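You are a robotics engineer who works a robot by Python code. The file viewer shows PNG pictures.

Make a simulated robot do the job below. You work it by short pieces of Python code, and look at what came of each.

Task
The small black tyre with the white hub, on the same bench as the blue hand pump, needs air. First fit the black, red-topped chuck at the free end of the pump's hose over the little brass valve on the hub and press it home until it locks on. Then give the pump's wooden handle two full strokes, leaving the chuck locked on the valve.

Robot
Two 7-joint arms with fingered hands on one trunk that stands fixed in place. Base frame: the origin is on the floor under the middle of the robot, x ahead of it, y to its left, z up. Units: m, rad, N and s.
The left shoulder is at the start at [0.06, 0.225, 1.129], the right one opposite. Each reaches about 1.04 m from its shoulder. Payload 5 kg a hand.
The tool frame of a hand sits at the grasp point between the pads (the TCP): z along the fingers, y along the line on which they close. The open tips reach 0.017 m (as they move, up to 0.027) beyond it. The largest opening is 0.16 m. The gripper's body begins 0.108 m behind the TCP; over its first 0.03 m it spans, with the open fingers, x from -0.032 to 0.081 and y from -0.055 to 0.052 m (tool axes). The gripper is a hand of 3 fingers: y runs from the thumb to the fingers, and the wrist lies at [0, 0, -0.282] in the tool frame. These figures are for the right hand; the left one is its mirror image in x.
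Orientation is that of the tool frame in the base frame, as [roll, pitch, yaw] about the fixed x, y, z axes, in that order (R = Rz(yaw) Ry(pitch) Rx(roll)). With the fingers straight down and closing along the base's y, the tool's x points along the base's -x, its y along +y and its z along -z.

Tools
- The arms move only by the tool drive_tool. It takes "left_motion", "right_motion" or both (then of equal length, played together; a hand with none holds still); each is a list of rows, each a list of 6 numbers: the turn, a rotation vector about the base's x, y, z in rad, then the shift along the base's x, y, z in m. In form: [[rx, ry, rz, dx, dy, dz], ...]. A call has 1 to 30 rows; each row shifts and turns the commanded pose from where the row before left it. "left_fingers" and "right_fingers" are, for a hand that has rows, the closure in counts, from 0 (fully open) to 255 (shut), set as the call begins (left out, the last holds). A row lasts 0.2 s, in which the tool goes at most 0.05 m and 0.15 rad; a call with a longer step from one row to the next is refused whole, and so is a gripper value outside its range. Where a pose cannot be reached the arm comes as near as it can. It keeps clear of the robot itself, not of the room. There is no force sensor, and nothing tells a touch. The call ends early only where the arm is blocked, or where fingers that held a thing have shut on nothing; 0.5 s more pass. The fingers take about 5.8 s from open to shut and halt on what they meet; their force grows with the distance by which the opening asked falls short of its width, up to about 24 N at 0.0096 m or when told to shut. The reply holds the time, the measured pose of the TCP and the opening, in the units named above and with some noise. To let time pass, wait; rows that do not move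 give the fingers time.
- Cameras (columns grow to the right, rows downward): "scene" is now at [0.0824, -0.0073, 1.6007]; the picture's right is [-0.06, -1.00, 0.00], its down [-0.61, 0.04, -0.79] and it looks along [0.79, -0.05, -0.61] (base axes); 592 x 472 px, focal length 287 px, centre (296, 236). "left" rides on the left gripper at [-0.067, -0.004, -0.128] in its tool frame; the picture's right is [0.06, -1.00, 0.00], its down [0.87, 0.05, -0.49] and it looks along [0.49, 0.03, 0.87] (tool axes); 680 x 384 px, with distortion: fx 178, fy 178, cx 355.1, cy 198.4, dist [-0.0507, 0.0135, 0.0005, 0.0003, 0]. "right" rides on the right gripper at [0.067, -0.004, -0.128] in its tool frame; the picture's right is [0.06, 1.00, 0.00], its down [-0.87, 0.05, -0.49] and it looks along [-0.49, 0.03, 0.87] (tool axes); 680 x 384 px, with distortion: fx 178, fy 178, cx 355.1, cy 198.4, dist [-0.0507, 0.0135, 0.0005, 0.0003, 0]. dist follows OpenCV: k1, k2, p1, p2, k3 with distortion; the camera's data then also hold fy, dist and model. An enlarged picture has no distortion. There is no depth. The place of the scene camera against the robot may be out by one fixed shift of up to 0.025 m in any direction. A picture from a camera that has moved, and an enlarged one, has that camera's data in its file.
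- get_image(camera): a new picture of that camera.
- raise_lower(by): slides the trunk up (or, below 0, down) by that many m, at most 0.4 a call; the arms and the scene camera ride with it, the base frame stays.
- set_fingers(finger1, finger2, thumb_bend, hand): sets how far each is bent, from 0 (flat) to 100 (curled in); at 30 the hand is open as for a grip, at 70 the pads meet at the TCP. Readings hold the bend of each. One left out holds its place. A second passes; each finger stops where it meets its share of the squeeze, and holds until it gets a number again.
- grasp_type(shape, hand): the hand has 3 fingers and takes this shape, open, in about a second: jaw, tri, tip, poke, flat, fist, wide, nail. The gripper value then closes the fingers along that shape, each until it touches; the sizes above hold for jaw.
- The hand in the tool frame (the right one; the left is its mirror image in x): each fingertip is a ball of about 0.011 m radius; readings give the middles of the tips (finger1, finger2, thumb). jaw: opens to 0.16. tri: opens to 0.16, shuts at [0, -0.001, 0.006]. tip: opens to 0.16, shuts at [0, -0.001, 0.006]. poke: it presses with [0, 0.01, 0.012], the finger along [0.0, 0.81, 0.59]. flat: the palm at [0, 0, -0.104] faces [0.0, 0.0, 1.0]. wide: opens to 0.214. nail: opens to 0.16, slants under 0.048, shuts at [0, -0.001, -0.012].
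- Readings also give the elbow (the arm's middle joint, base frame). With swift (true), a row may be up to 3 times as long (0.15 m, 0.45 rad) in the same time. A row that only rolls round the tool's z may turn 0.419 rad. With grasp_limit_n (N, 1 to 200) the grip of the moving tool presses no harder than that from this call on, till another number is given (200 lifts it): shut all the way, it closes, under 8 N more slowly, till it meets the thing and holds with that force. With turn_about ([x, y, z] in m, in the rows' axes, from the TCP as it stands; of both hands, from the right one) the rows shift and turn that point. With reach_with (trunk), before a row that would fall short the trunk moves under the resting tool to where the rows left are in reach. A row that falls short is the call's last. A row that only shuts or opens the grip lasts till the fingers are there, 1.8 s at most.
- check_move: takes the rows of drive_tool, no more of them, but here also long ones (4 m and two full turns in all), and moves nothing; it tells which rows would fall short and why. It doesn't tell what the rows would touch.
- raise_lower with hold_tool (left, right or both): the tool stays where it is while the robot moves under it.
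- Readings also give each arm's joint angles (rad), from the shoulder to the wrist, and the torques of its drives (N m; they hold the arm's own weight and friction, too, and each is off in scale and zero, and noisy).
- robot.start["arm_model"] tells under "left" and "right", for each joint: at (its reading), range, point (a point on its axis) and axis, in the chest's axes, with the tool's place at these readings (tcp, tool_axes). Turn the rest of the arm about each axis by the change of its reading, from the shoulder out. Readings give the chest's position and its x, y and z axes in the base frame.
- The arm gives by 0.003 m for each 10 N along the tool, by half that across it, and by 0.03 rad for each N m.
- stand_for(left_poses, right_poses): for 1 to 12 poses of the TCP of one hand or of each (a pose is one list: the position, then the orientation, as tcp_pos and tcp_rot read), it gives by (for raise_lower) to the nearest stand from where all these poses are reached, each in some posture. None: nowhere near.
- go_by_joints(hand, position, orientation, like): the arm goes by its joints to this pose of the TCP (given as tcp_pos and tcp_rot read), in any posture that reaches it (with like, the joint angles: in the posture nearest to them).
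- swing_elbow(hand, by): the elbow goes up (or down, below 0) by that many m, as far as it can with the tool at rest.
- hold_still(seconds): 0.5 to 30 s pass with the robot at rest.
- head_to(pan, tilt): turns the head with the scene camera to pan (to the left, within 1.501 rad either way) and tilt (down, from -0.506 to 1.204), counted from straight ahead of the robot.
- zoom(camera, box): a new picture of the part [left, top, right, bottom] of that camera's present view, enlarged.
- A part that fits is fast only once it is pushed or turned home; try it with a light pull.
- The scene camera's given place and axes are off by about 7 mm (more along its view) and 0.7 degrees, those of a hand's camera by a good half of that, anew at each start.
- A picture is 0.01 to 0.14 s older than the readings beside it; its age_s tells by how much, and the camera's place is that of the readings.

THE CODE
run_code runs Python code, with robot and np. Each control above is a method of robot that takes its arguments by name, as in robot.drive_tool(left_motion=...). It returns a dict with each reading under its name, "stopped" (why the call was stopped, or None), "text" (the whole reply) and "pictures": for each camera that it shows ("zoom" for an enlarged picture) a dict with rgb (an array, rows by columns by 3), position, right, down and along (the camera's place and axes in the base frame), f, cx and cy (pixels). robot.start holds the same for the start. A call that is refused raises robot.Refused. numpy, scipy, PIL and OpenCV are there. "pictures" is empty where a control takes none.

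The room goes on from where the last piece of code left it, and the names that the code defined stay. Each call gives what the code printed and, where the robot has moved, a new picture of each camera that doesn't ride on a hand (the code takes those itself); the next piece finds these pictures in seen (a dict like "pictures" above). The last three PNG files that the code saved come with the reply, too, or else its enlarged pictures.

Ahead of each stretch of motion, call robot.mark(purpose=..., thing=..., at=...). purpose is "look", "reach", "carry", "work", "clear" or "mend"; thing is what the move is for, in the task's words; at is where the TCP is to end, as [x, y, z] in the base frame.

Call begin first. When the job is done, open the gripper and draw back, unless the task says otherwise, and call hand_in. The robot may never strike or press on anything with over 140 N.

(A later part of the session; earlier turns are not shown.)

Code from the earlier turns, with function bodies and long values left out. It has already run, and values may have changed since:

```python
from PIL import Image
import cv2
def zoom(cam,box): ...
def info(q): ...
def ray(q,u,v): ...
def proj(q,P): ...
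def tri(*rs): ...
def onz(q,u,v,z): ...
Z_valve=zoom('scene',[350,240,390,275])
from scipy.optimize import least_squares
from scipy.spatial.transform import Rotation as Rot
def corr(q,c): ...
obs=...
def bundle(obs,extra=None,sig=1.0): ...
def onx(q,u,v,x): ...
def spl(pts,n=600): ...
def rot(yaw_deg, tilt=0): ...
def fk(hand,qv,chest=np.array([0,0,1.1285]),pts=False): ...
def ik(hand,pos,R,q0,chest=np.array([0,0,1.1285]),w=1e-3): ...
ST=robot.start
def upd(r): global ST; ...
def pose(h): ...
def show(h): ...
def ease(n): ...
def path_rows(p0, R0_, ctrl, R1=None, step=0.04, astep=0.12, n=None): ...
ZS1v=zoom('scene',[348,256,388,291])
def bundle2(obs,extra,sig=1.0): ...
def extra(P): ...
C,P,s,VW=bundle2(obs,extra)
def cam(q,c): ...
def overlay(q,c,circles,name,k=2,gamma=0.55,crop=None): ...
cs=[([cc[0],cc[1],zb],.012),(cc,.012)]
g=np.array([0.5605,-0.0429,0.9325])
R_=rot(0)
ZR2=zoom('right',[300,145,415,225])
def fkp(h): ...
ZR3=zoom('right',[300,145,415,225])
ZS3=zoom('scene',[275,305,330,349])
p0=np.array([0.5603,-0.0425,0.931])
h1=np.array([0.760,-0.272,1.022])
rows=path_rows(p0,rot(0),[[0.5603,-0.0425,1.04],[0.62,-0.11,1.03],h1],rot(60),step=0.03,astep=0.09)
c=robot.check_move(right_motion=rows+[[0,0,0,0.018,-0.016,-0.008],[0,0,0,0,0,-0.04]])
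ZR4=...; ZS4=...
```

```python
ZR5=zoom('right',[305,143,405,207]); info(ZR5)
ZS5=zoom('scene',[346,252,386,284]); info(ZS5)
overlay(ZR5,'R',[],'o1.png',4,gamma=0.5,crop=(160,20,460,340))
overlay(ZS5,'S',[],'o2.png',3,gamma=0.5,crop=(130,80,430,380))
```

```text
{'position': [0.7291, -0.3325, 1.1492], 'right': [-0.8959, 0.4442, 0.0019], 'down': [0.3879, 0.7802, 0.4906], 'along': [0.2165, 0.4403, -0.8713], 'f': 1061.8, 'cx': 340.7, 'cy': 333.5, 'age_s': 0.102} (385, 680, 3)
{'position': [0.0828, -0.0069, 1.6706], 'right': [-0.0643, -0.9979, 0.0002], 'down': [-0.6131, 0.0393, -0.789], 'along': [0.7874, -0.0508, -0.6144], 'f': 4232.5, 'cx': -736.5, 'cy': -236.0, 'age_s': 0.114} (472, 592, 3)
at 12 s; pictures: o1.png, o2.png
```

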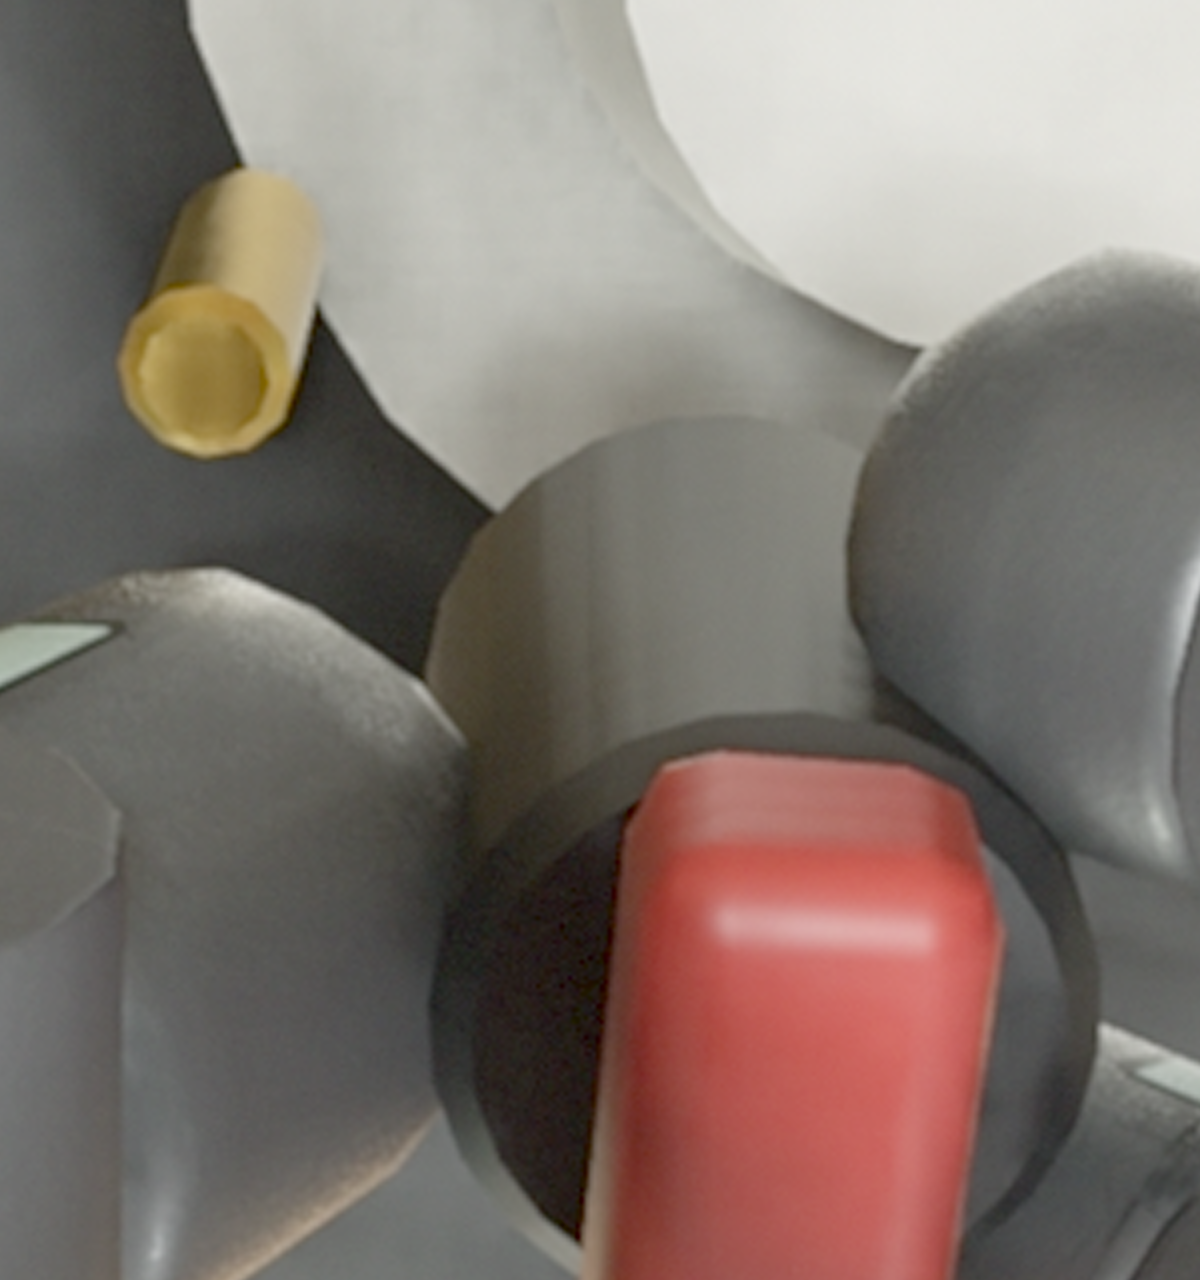

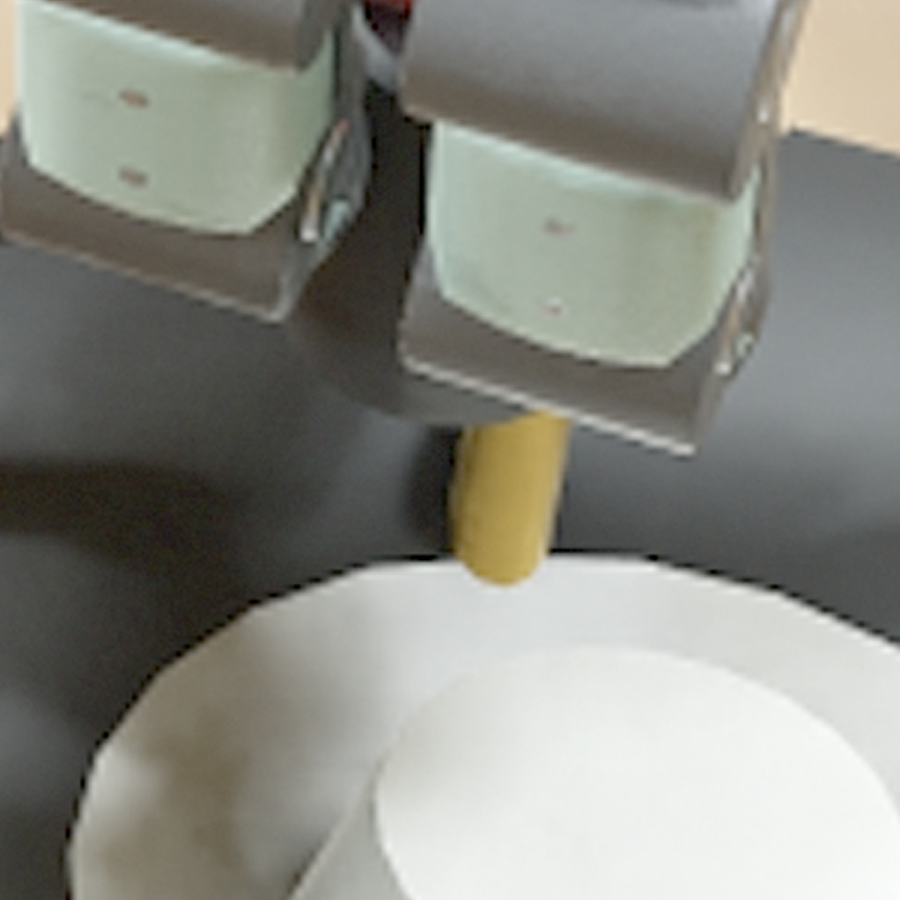

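```python
def cr(pts,k,o): return np.array(pts,float)/k+np.array(o)
top=cr([(770,711),(680,724),(600,755),(520,825),(470,890),(431,1000),(436,1090),(480,1190),(1099,990),(1090,1080),(1045,1175),(1068,860),(990,770),(900,728)],4,(160,20))
bot=cr([(720,416),(640,420),(560,457),(497,515),(445,600),(427,670),(800,428),(860,457)],4,(160,20))
sbot=cr([(288,335),(310,370),(350,400),(400,417),(460,425),(520,417)],3,(130,80))
vt=cr([(204,376)],4,(160,20))[0]; vb=cr([(254,243)],4,(160,20))[0]
obs['vtip'].append(('R',ZR5,*vt)); obs['vbase'].append(('R',ZR5,*vb)); obs['vbase'].append(('S',ZS1v,271.5,188))
obs['hub']+= [('R',ZR4,395.5,87),('S',ZS4,313,375.5)]
C,P,s,VW=bundle2(obs,extra); print(C,s.cost,P['vtip'],P['vbase'],P['hub'],VW[tuple(ZR5['position'])])
def circ_res(q,pts,cen,n,r_):
    o=[]
    for u,v in pts:
        a,d=ray(q,u,v); X=a+d*((cen-a)@n)/(d@n); o.append(np.linalg.norm(X-cen)-r_)
    return np.array(o)
qr=cam(ZR5,'R');qs=cam(ZS5,'S')
def f(x,ws=1):
    b=x[:3];n=np.array([x[3],x[4],1]);n/=np.linalg.norm(n);r_=x[5];h=x[6]
    return np.r_[circ_res(qr,top,b+h*n,n,r_)/1e-4,circ_res(qr,bot,b,n,r_)/1e-4,ws*circ_res(qs,sbot,b,n,r_)/4e-4,(r_-.0118)/.0002,(h-.031)/.001]
for ws in (1,0):
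    s2=least_squares(f,[.76,-.272,.99,0,0,.0118,.031],args=(ws,),x_scale=[1e-3]*3+[.03]*2+[1e-3]*2);print(s2.x,s2.cost)
    if ws: CH=s2.x
n=np.array([CH[3],CH[4],1])
cs5=[(CH[:3],CH[5]),(CH[:3]+CH[6]*n,CH[5]),(P['vtip']-[0,0,.001],.0038),(P['vtip']-[0,0,.021],.0038)]
overlay(ZR5,'R',cs5,'o1.png',3,gamma=0.5,crop=(160,20,460,340))
overlay(ZS5,'S',cs5,'o2.png',3,gamma=0.5,crop=(130,80,430,380))
overlay(Z_valve,'S',cs5[2:],'o3.png',4,gamma=0.7,crop=(220,100,360,240))
```

```text
{'S': array([-0.0093,  0.0083, -0.0024, -0.0054, -0.0001,  0.0086]), 'L': array([ 0.0035, -0.0032,  0.0036,  0.0026, -0.007 , -0.0043]), 'R': array([ 0.003 ,  0.0046, -0.0068, -0.0024,  0.0068,  0.0002])} 33.61189911270853 [ 0.7731 -0.2862  0.9716] [ 0.7724 -0.2865  0.9504] [ 0.7304 -0.2851  0.9621] [-0.      0.0003  0.0001 -0.0002 -0.      0.0001]
[ 0.7553 -0.2708  0.9942 -0.0587  0.016   0.0117  0.0316] 17.348453068490564
[ 0.7552 -0.271   0.9945 -0.0598  0.013   0.0116  0.0318] 15.857454289906668
at 12 s; pictures: o1.png, o2.png, o3.png
```

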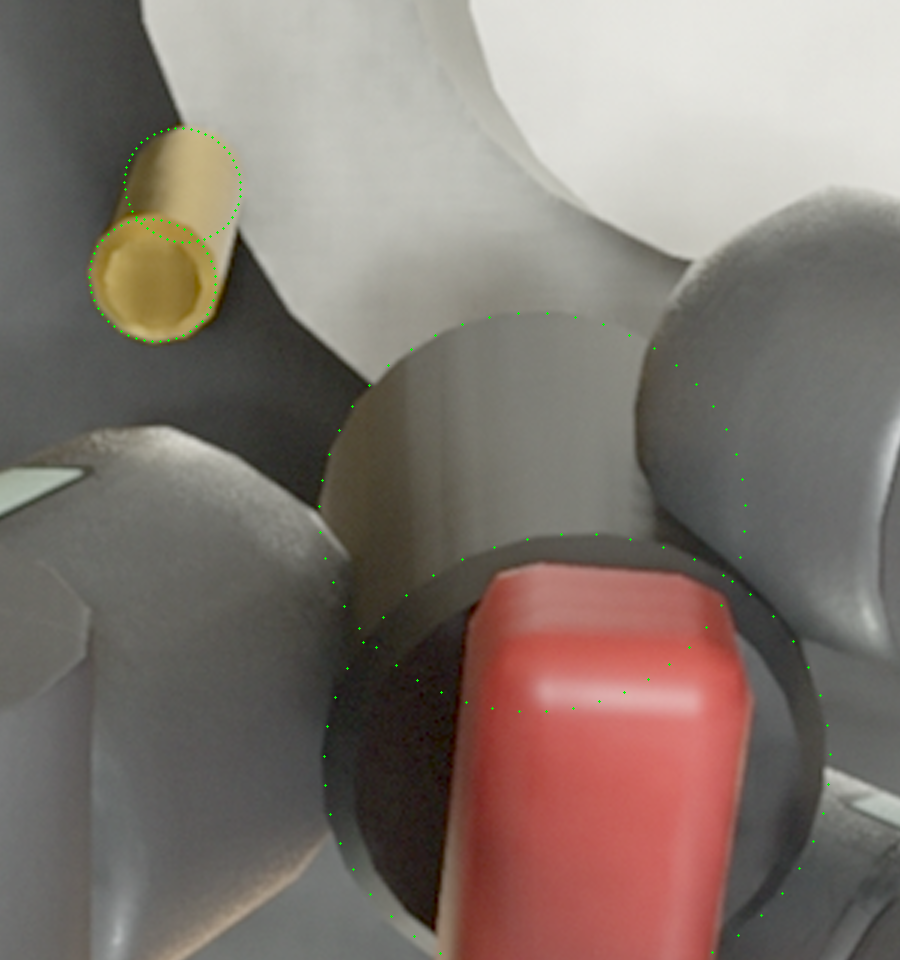

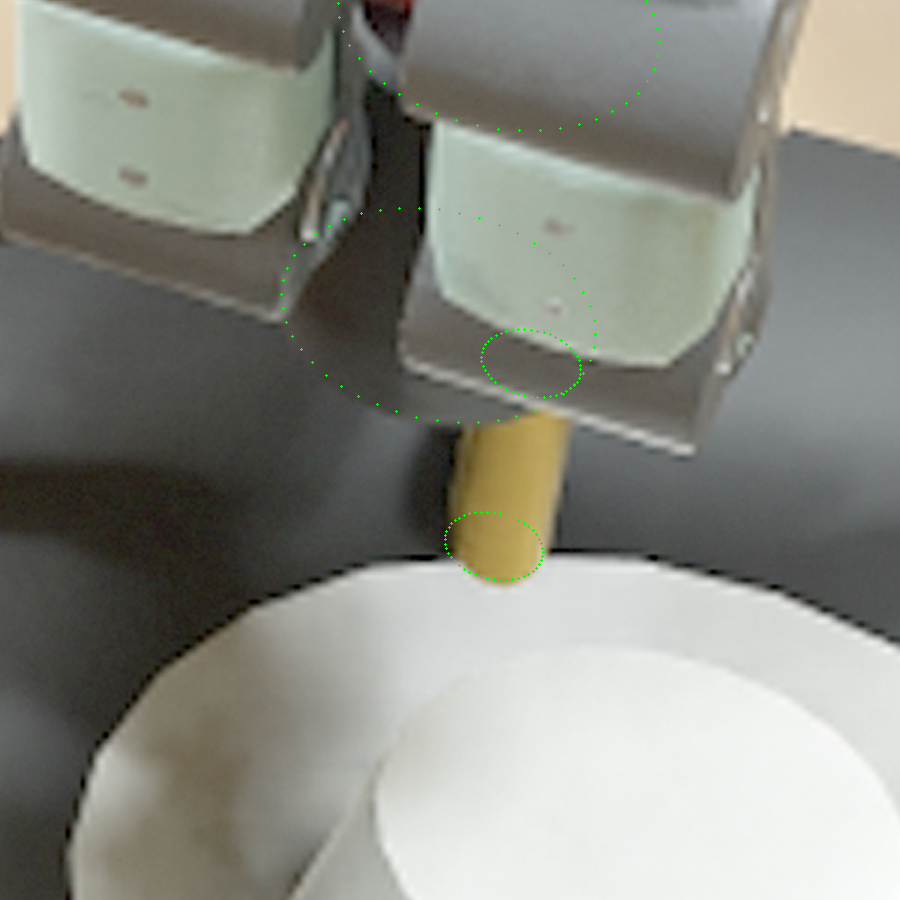

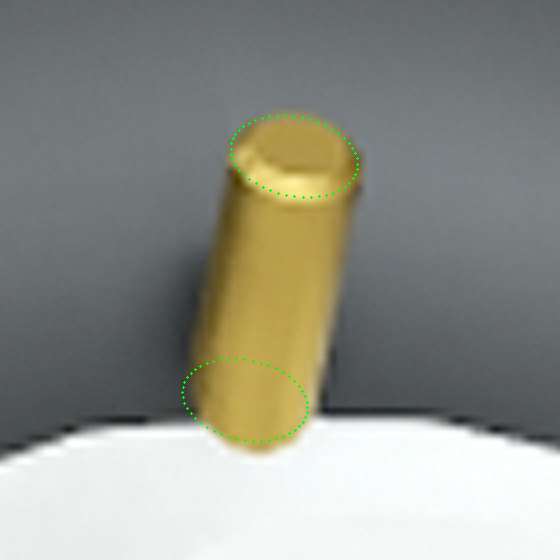

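```python
d=np.array([0.015,0.056,-0.07,0.0177,-0.0157,-0.008])
rows=[(d*w).tolist() for w in (.25,.5,.25)]
ta=[-0.002,0.001,-0.030]
try:
    c=robot.check_move(right_motion=rows+[[0,0,0,0,0,-0.04]],turn_about=ta)
except Exception as e:
    print(e); c=robot.check_move(right_motion=rows+[[0,0,0,0,0,-0.04]])
print(c['text'])
if 'every row' in c['text']:
    robot.mark(purpose='carry',thing='black, red-topped chuck',at=[0.778,-0.288,1.013])
    upd(robot.drive_tool(right_motion=rows,turn_about=ta)); show('right');print(fkp('right'))
    ZR6=zoom('right',[305,133,405,197]); info(ZR6)
    ZS6=zoom('scene',[346,252,386,284]); info(ZS6)
    overlay(ZR6,'R',[],'o1.png',4,gamma=0.5,crop=(190,85,490,385))
    overlay(ZS6,'S',[],'o2.png',3,gamma=0.5,crop=(160,50,460,350))
```

```text
every row is in reach
right fingertips at the last pose, as now bent (base frame): [[0.757, -0.291, 0.968], [0.774, -0.267, 0.968], [0.793, -0.297, 0.969]]
t 12.9 stopped None
  _tcp_pos [0.7792, -0.2884, 1.0125]
  _tcp_rot [3.087, -0.016, -2.165]
  _opening 0.011
  _bend [67.0, 67.0, 67.0]
  _fingertips [[0.0158, 0.0169, 0.0075], [-0.0152, 0.0177, 0.0057], [0.0, -0.0165, 0.0033]]
  _joint angles [0.143, 1.148, 0.36, 0.613, -1.227, 1.81, -3.004]
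  _joint torques [-10.72, -31.1, 3.83, -8.34, -0.36, -0.22, 0.12]
  _elbow [0.4415, -0.3075, 1.3104]
  chest [-0.0006, -0.0002, 1.198]
[ 0.7788 -0.2877  1.0124]
{'position': [0.7513, -0.3466, 1.1423], 'right': [-0.86, 0.5073, 0.0549], 'down': [0.4687, 0.7428, 0.478], 'along': [0.2017, 0.4369, -0.8766], 'f': 1058.9, 'cx': 340.7, 'cy': 393.2, 'age_s': 0.116} (385, 680, 3)
{'position': [0.0825, -0.0068, 1.67], 'right': [-0.0642, -0.9979, 0.0003], 'down': [-0.613, 0.0392, -0.7891], 'along': [0.7875, -0.0508, -0.6143], 'f': 4232.5, 'cx': -736.5, 'cy': -236.0, 'age_s': 0.094} (472, 592, 3)
at 13 s; pictures: scene, o1.png, o2.png
```

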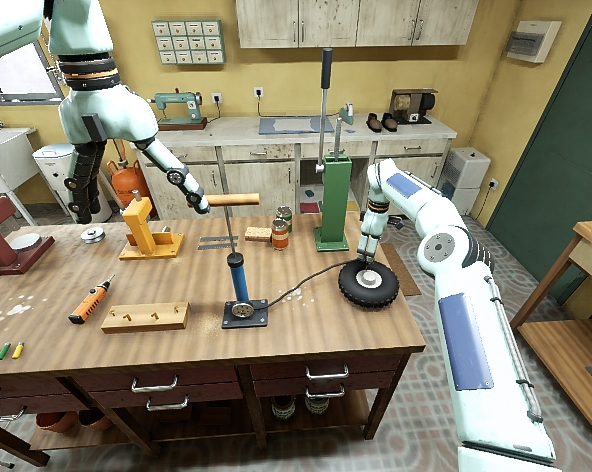

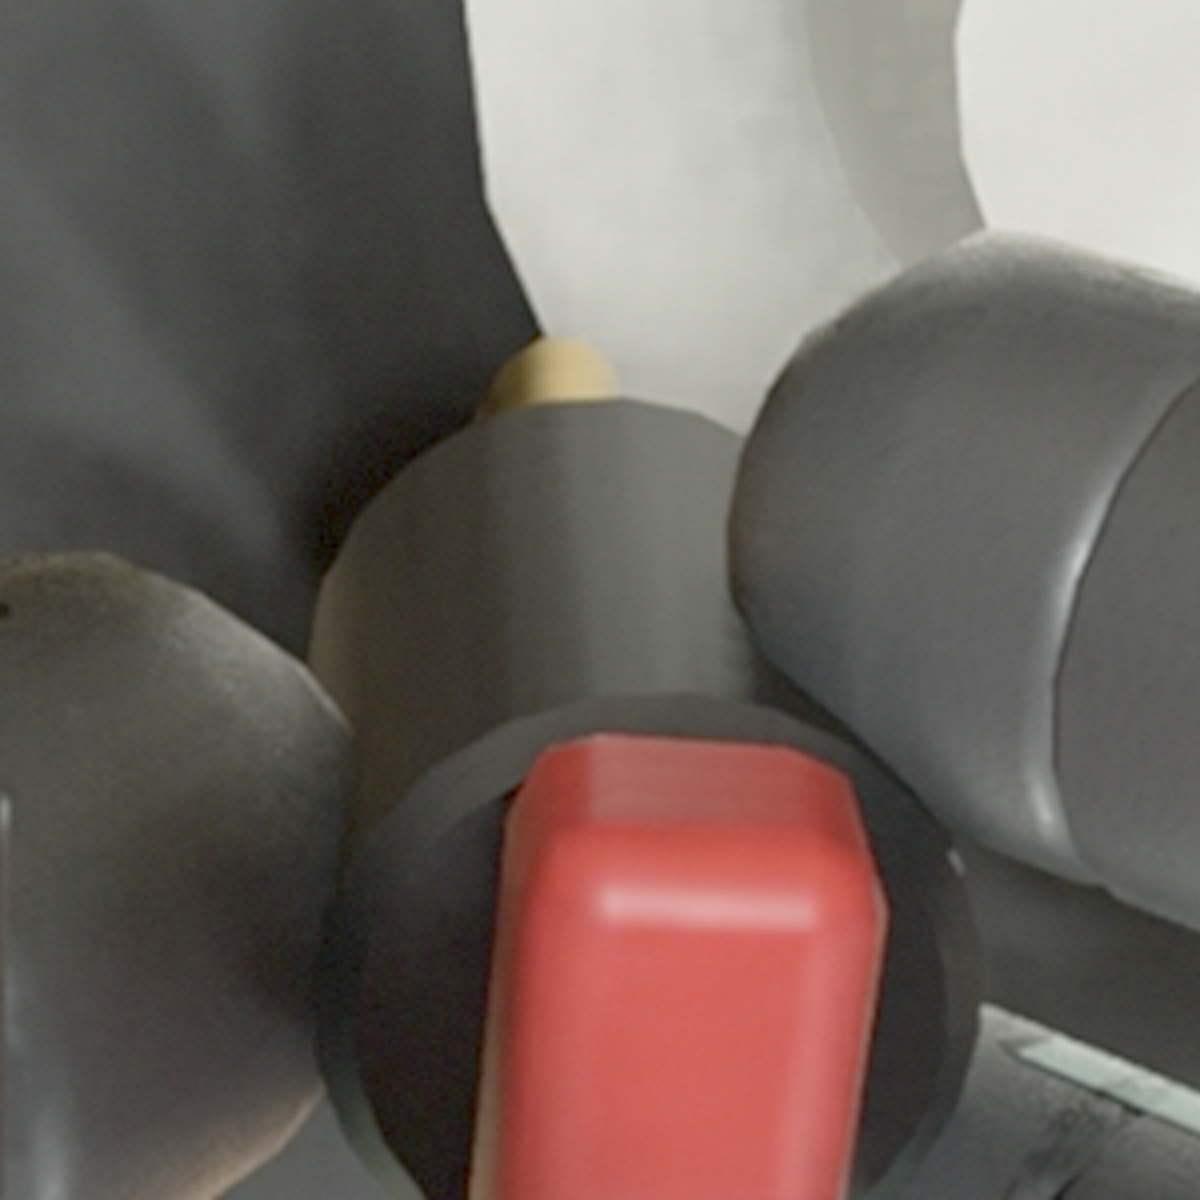

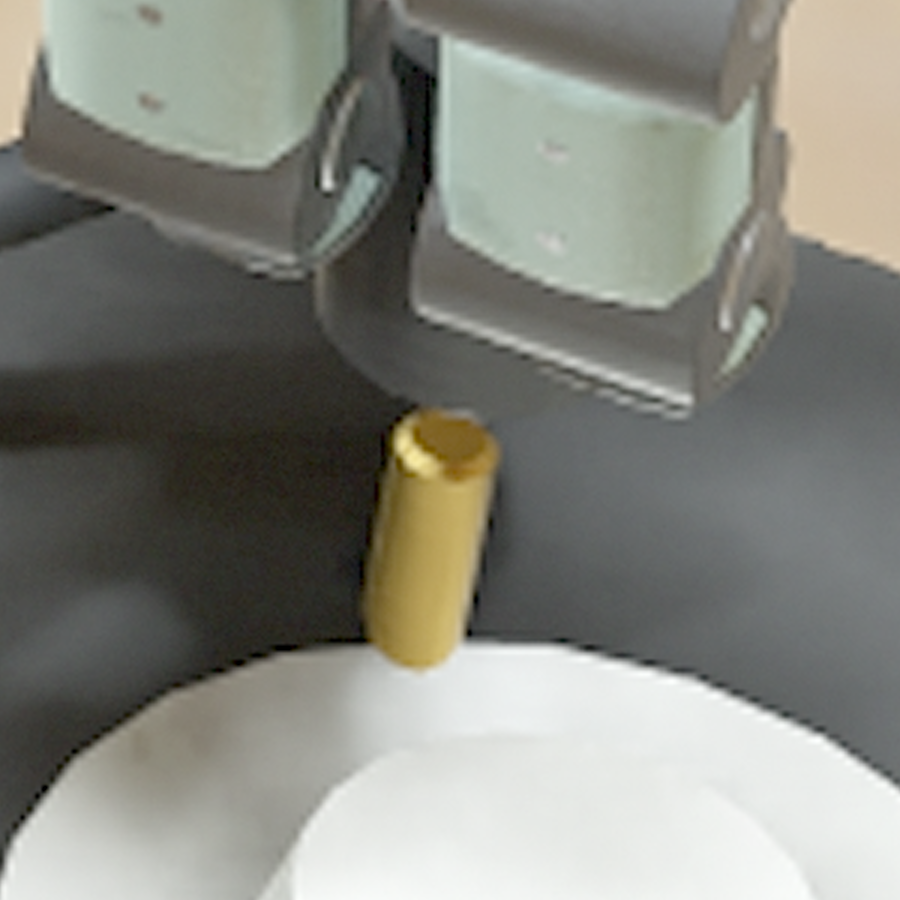

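```python
def conv(pts,qa,qb): return (np.array(pts)-[qa['cx'],qa['cy']])/qa['f']*qb['f']+[qb['cx'],qb['cy']]
top6=conv(top,ZR5,ZR6);bot6=conv(bot,ZR5,ZR6)
sb6=cr([(318,310),(327,340),(350,368),(385,392),(420,406),(510,415)],3,(160,50))
varc6=cr([(505,365),(540,338),(570,338),(598,349),(617,378)],4,(190,85))
varc5=cr([(195,194),(240,168),(270,170),(298,185),(318,218)],4,(160,20))
svt6=cr([(447,435)],3,(160,50))[0]
qr=cam(ZR6,'R');qs=cam(ZS6,'S');qr5=cam(ZR5,'R')
V=P['vtip']
ref=circ_res(qr5,varc5,V-[0,0,.021],np.array([0,0,1.]),.0038);print(ref)
def shift(q,s): q=dict(q);q['position']=q['position']+s;return q
def f(x):
    b=x[:3];n=np.array([x[3],x[4],1]);n/=np.linalg.norm(n);r_=x[5];h=x[6]
    a=shift(qr,x[7:10]);s_=shift(qs,x[10:13])
    return np.r_[circ_res(a,top6,b+h*n,n,r_)/1e-4,circ_res(a,bot6,b,n,r_)/1e-4,circ_res(s_,sb6,b,n,r_)/3e-4,(r_-.0118)/.0002,(h-.031)/.001,
      circ_res(a,varc6,V-[0,0,.021],np.array([0,0,1.]),.0038)/1e-4,(proj(s_,V)-svt6)/0.7,x[7:10]/.001,x[10:13]/.0007]
s2=least_squares(f,[.773,-.286,.986,0,0,.0118,.031]+[0]*6,x_scale=[1e-3]*3+[.03]*2+[1e-3]*8);print(s2.x,s2.cost); print('valve - chuck',V-s2.x[:3])
CH6=s2.x
b=CH6[:3];n=np.array([CH6[3],CH6[4],1])
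def cs_(sh): return [(b-sh,CH6[5]),(b+CH6[6]*n-sh,CH6[5]),(V-[0,0,.001]-sh,.0038),(V-[0,0,.021]-sh,.0038)]
overlay(ZR6,'R',cs_(CH6[7:10]),'o1.png',3,gamma=0.5,crop=(190,85,490,385))
overlay(ZS6,'S',cs_(CH6[10:13]),'o2.png',3,gamma=0.5,crop=(160,50,460,350))
```

```text
[-0.0004  0.0001  0.0003  0.0004  0.0002]
[ 0.7734 -0.2862  0.9844 -0.0045  0.0054  0.0118  0.0319 -0.0003 -0.0019
 -0.0005 -0.0002 -0.0001 -0.0002] 29.79663821789042
valve - chuck [-0.0003  0.     -0.0128]
at 13 s; pictures: o1.png, o2.png
```

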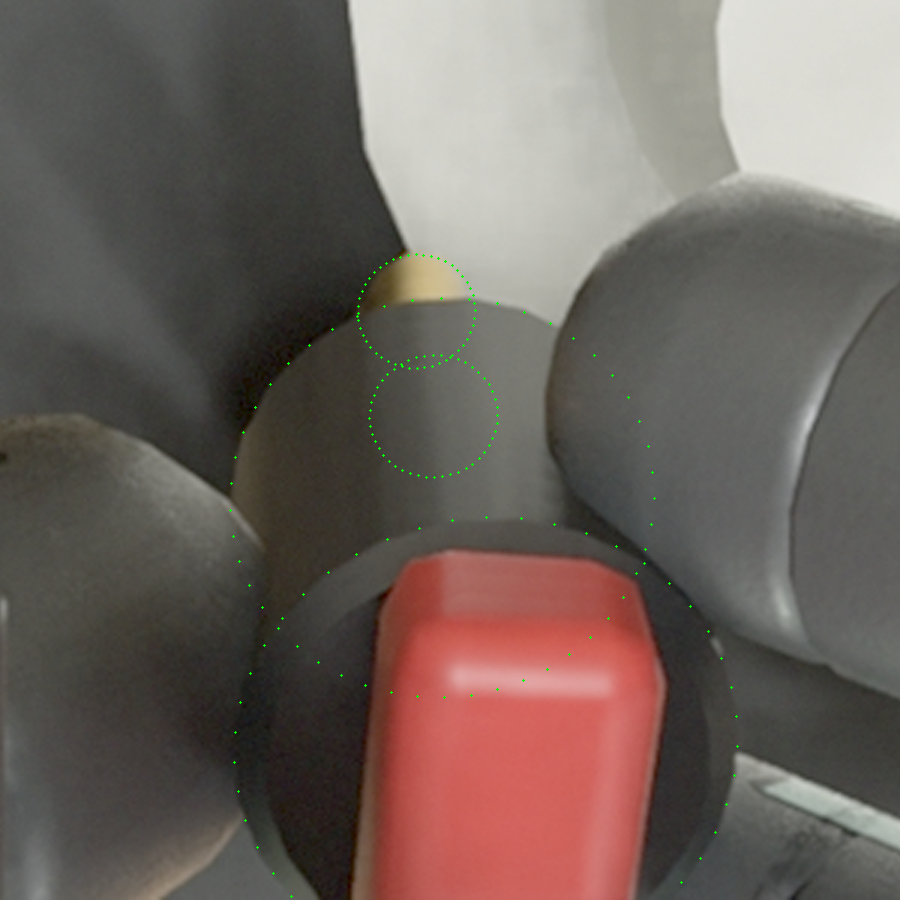

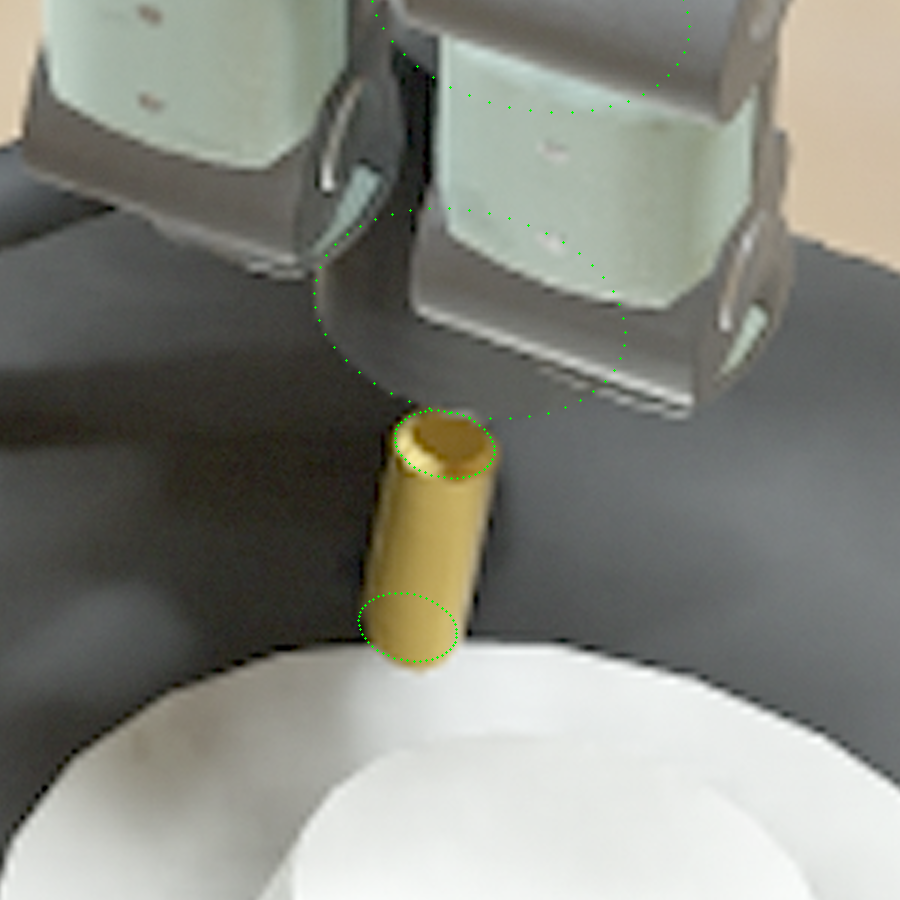

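```python
def jac(h):
    qv=np.array(ST[h+'_joint angles'],float);T,R=fk(h,qv);J=np.zeros((6,7))
    for i in range(7):
        q2=qv.copy();q2[i]+=1e-5;T2,R2=fk(h,q2);J[:3,i]=(T2-T)/1e-5;J[3:,i]=Rot.from_matrix(R2@np.linalg.inv(R)).as_rotvec()/1e-5
    return J
def force(h,tau0):
    return np.linalg.lstsq(jac(h)[:3].T,np.array(ST[h+'_joint torques'])-tau0,rcond=None)[0]
tau0=np.array(ST['right_joint torques'])
def look():
    global ZRa,ZSa
    ZRa=zoom('right',[305,133,405,197]);ZSa=zoom('scene',[346,252,386,284])
    overlay(ZRa,'R',[],'o1.png',4,gamma=0.5,crop=(190,85,490,385))
    overlay(ZSa,'S',[],'o2.png',3,gamma=0.5,crop=(160,50,460,350))
robot.mark(purpose='work',thing='chuck onto the brass valve',at=[0.779,-0.288,0.982])
upd(robot.drive_tool(right_motion=[[0,0,0,-0.0003,0,-0.003]]+[[0,0,0,0,0,-z] for z in (.005,.004,.003,.003,.002,.002)])); show('right');print(fkp('right'),force('right',tau0))
look();print(ZRa['position'])
```

```text
t 14.7 stopped None
  _tcp_pos [0.7792, -0.2885, 0.9992]
  _tcp_rot [3.092, -0.01, -2.165]
  _opening 0.0115
  _bend [67.0, 67.0, 67.0]
  _fingertips [[0.0158, 0.0169, 0.0075], [-0.0152, 0.0177, 0.0057], [0.0, -0.0165, 0.0033]]
  _joint angles [0.155, 1.155, 0.365, 0.635, -1.213, 1.766, -2.976]
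  _joint torques [-6.94, -21.35, 2.25, -4.49, -0.43, -0.27, 0.05]
  _elbow [0.443, -0.3114, 1.3036]
  chest [-0.0018, 0.0003, 1.1984]
[ 0.7803 -0.2878  0.9995] [ -0.438    0.0538 -14.2371]
[ 0.7518 -0.3489  1.1276]
at 15 s; pictures: scene, o1.png, o2.png
```

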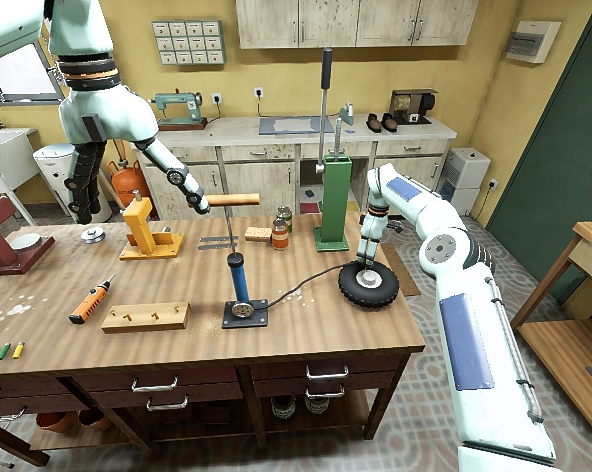

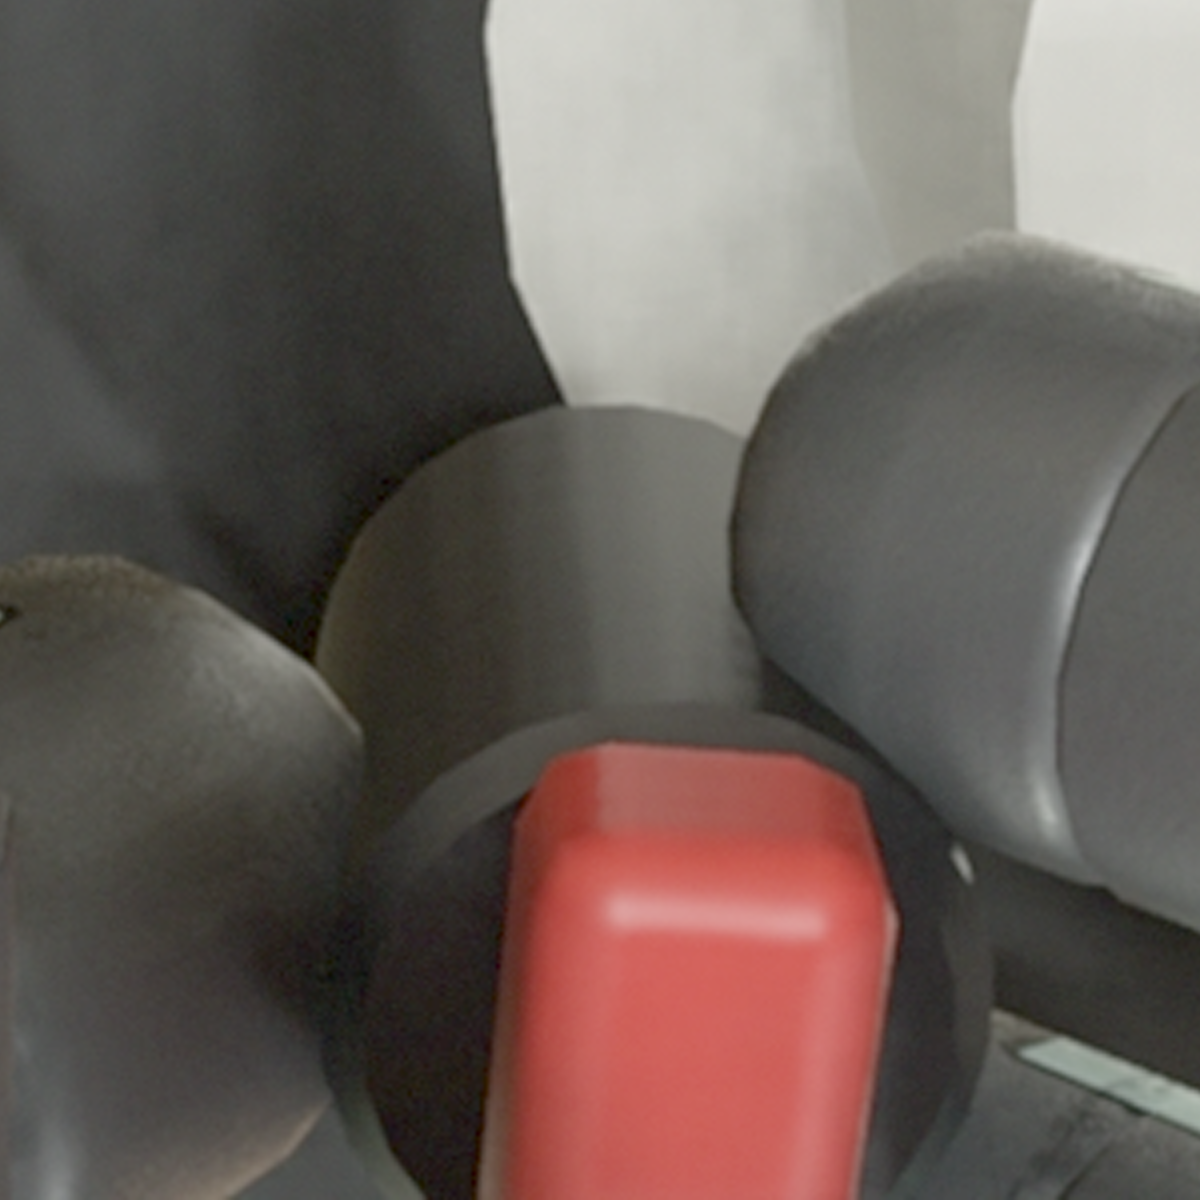

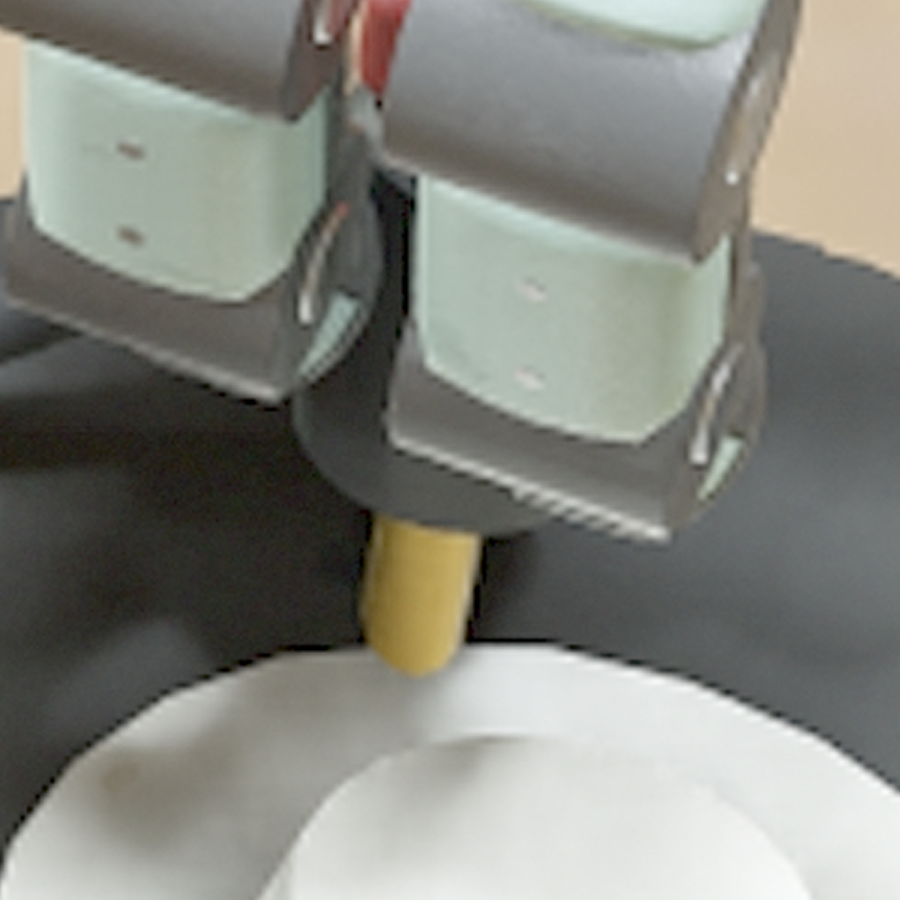

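```python
def avgzoom(camn,box,n=6):
    qs_=[zoom(camn,box) for _ in range(n)]
    q=dict(qs_[0]);q['rgb']=np.mean([a['rgb'].astype(float) for a in qs_],0);print('diff',np.abs(qs_[0]['rgb'].astype(float)-qs_[1]['rgb']).mean(),[a['position'] for a in qs_[:2]]);return q
ZS7=avgzoom('scene',[346,252,386,284])
def stretch(q,name,k,crop,lo=0,hi=90,circles=(),c=None):
    im=np.clip((q['rgb'].astype(float)-lo)/(hi-lo),0,1); im=(255*im**0.8).astype(np.uint8)
    im=cv2.resize(im,None,fx=k,fy=k,interpolation=cv2.INTER_CUBIC)
    for cen,r_ in circles:
        for a in np.linspace(0,2*np.pi,48,endpoint=False):
            u=proj(cam(q,c),np.array(cen)+r_*np.array([np.cos(a),np.sin(a),0]))*k
            cv2.circle(im,(int(round(u[0])),int(round(u[1]))),1,(255,0,0),-1)
    Image.fromarray(im[crop[1]*k:crop[3]*k,crop[0]*k:crop[2]*k]).save(name)
stretch(ZS7,'o1.png',6,(230,140,390,300),0,60)
stretch(ZS6,'o2.png',6,(230,120,390,280),0,60)
ZR7=zoom('right',[310,105,440,200]);overlay(ZR7,'R',[],'o3.png',2)
```

```text
diff 0.8049344365551993 [array([ 0.081 , -0.0066,  1.6703]), array([ 0.081 , -0.0066,  1.6703])]
at 15 s; pictures: o1.png, o2.png, o3.png
```

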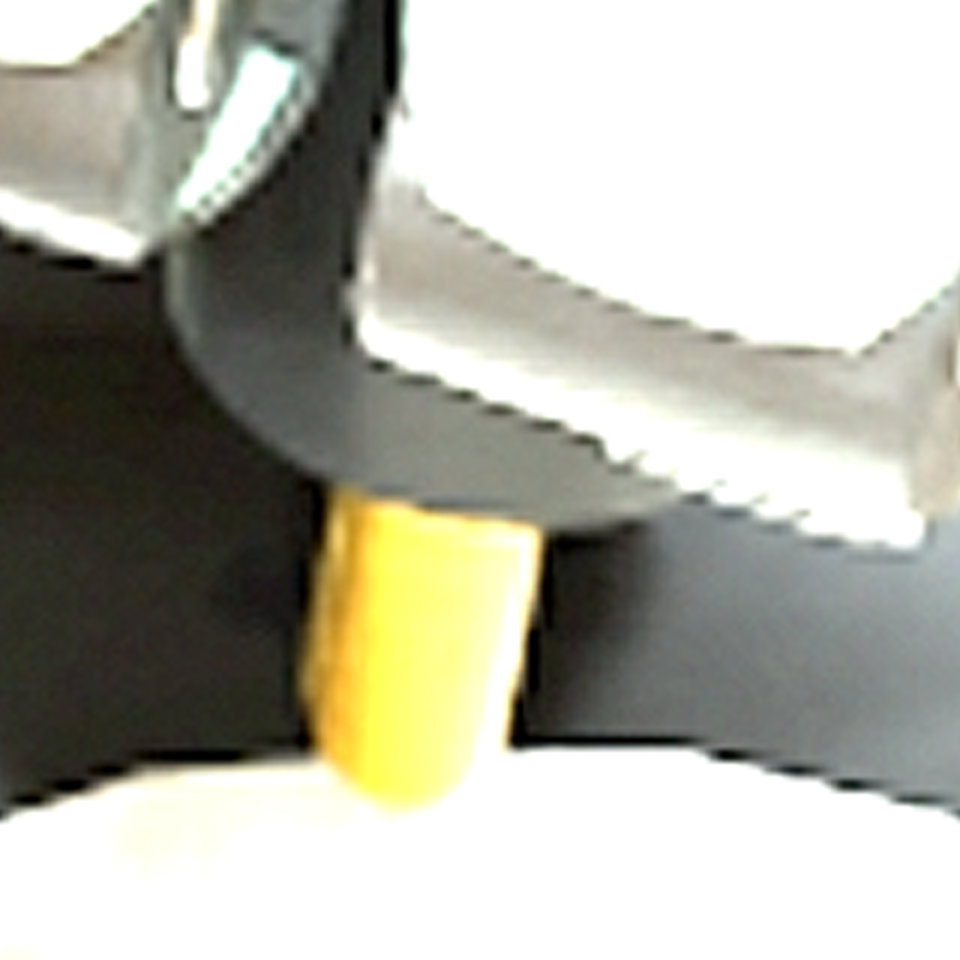

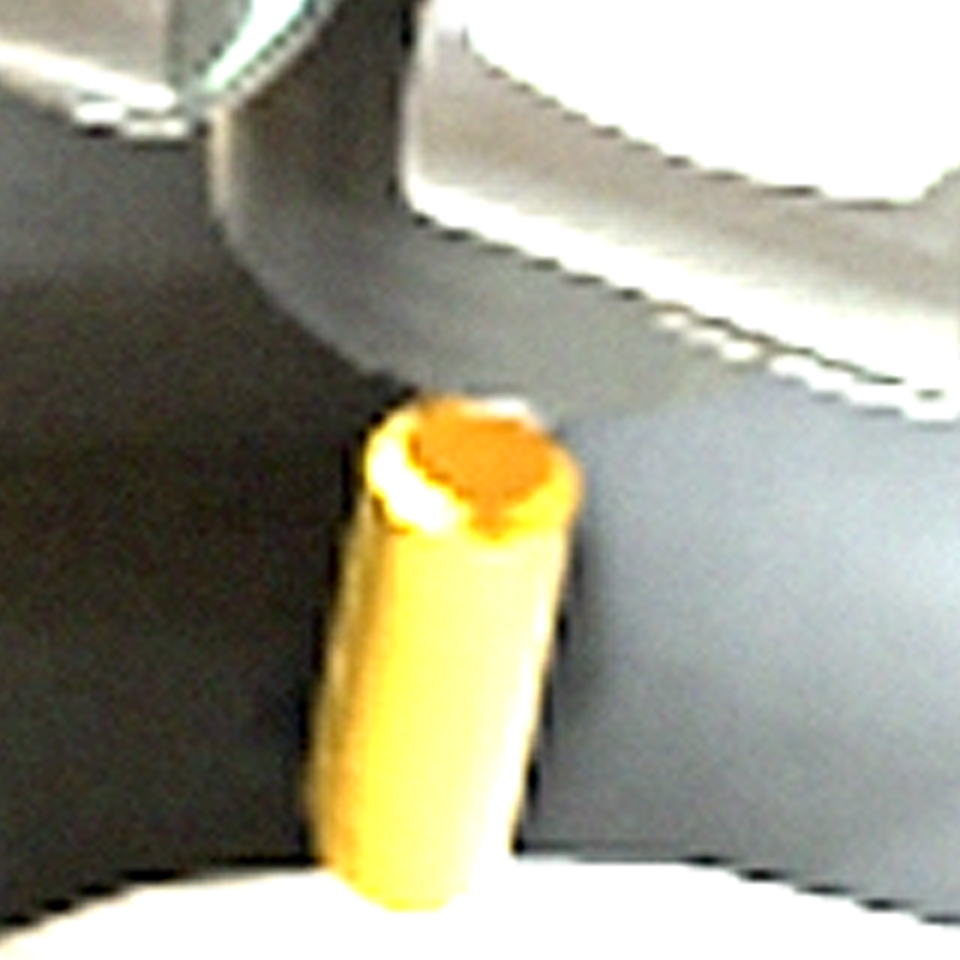

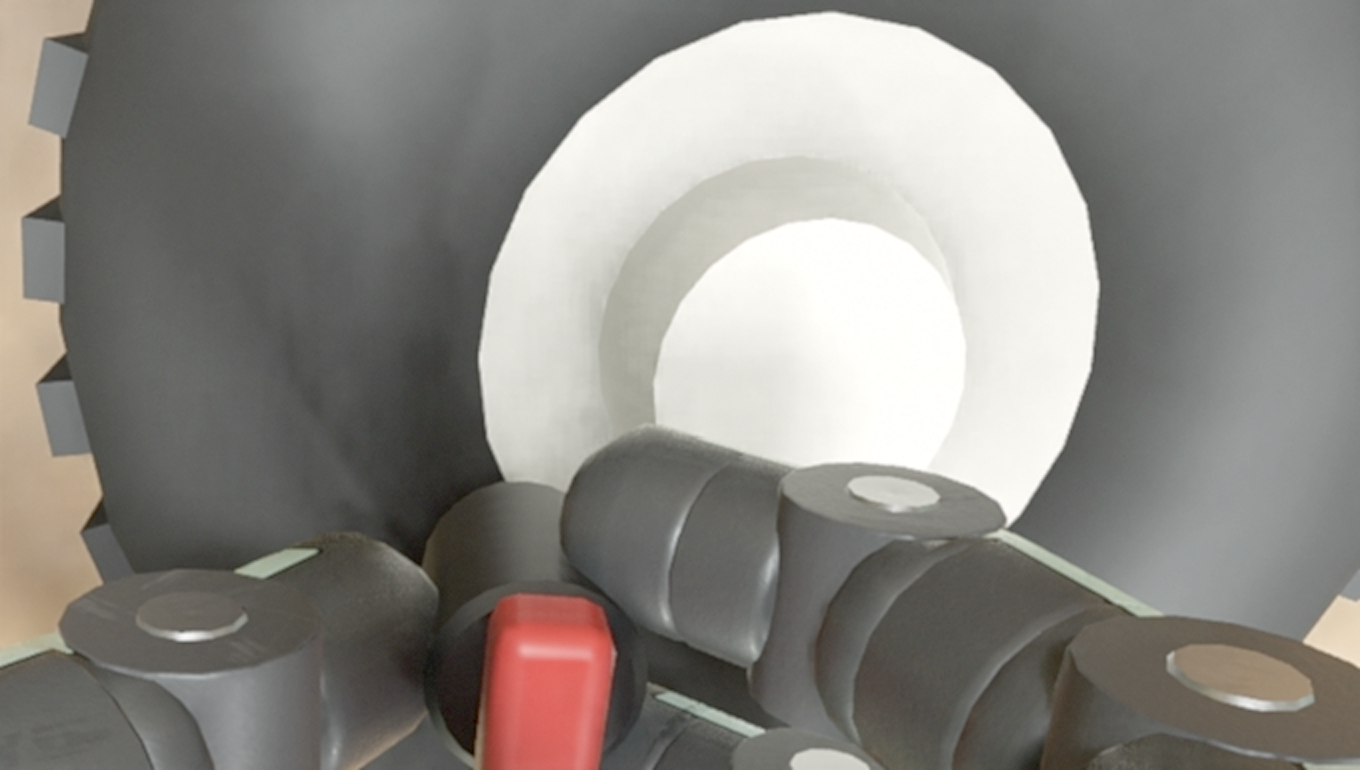

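```python
from scipy.ndimage import map_coordinates,gaussian_filter
def edges(q,c,cen,r_,angs,w=0.0025,thr=8,sign=-1):
    qq=cam(q,c);g=gaussian_filter(q['rgb'].astype(float).mean(2),0.7);out=[]
    for a in np.radians(angs):
        e=np.array([np.cos(a),np.sin(a),0]);p1=proj(qq,cen+(r_-w)*e);p2=proj(qq,cen+(r_+w)*e)
        L=np.linalg.norm(p2-p1);n=int(L*5);t=np.linspace(0,1,n);pp=p1+t[:,None]*(p2-p1)
        if pp.min()<3 or pp[:,0].max()>g.shape[1]-3 or pp[:,1].max()>g.shape[0]-3: continue
        v=map_coordinates(g,[pp[:,1]-.5,pp[:,0]-.5],order=3);dv=sign*np.gradient(v)*5;i=np.argmax(dv)
        if dv[i]>thr and 2<i<n-3: out.append(pp[i])
    return np.array(out)
fl=np.array([0.7304,-0.2851,0.951])
ang=np.arange(0,360,3)
E={}
for nm,q,c in (('R4',ZR4,'R'),('R7',ZR7,'R'),('S1',ZS1v,'S'),('S7',ZS7,'S'),('S0',Z_valve,'S')):
    E[nm]=(q,c,edges(q,c,fl,0.0415,[a for a in ang if 9<a<349],w=0.004,thr=15),edges(q,c,P['hub'],0.02,ang,w=0.003,thr=2.5))
def showE(nm,name,k=2):
    q,c,e1,e2=E[nm];im=cv2.resize(q['rgb'].astype(np.uint8),None,fx=k,fy=k,interpolation=cv2.INTER_CUBIC)
    for e,col in ((e1,(255,0,0)),(e2,(0,0,255))):
        for u in e*k: cv2.circle(im,(int(u[0]),int(u[1])),2,col,-1)
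    Image.fromarray(im).save(name)
showE('R4','o1.png');showE('R7','o2.png');showE('S7','o3.png')
```

```text
at 15 s; pictures: o1.png, o2.png, o3.png
```

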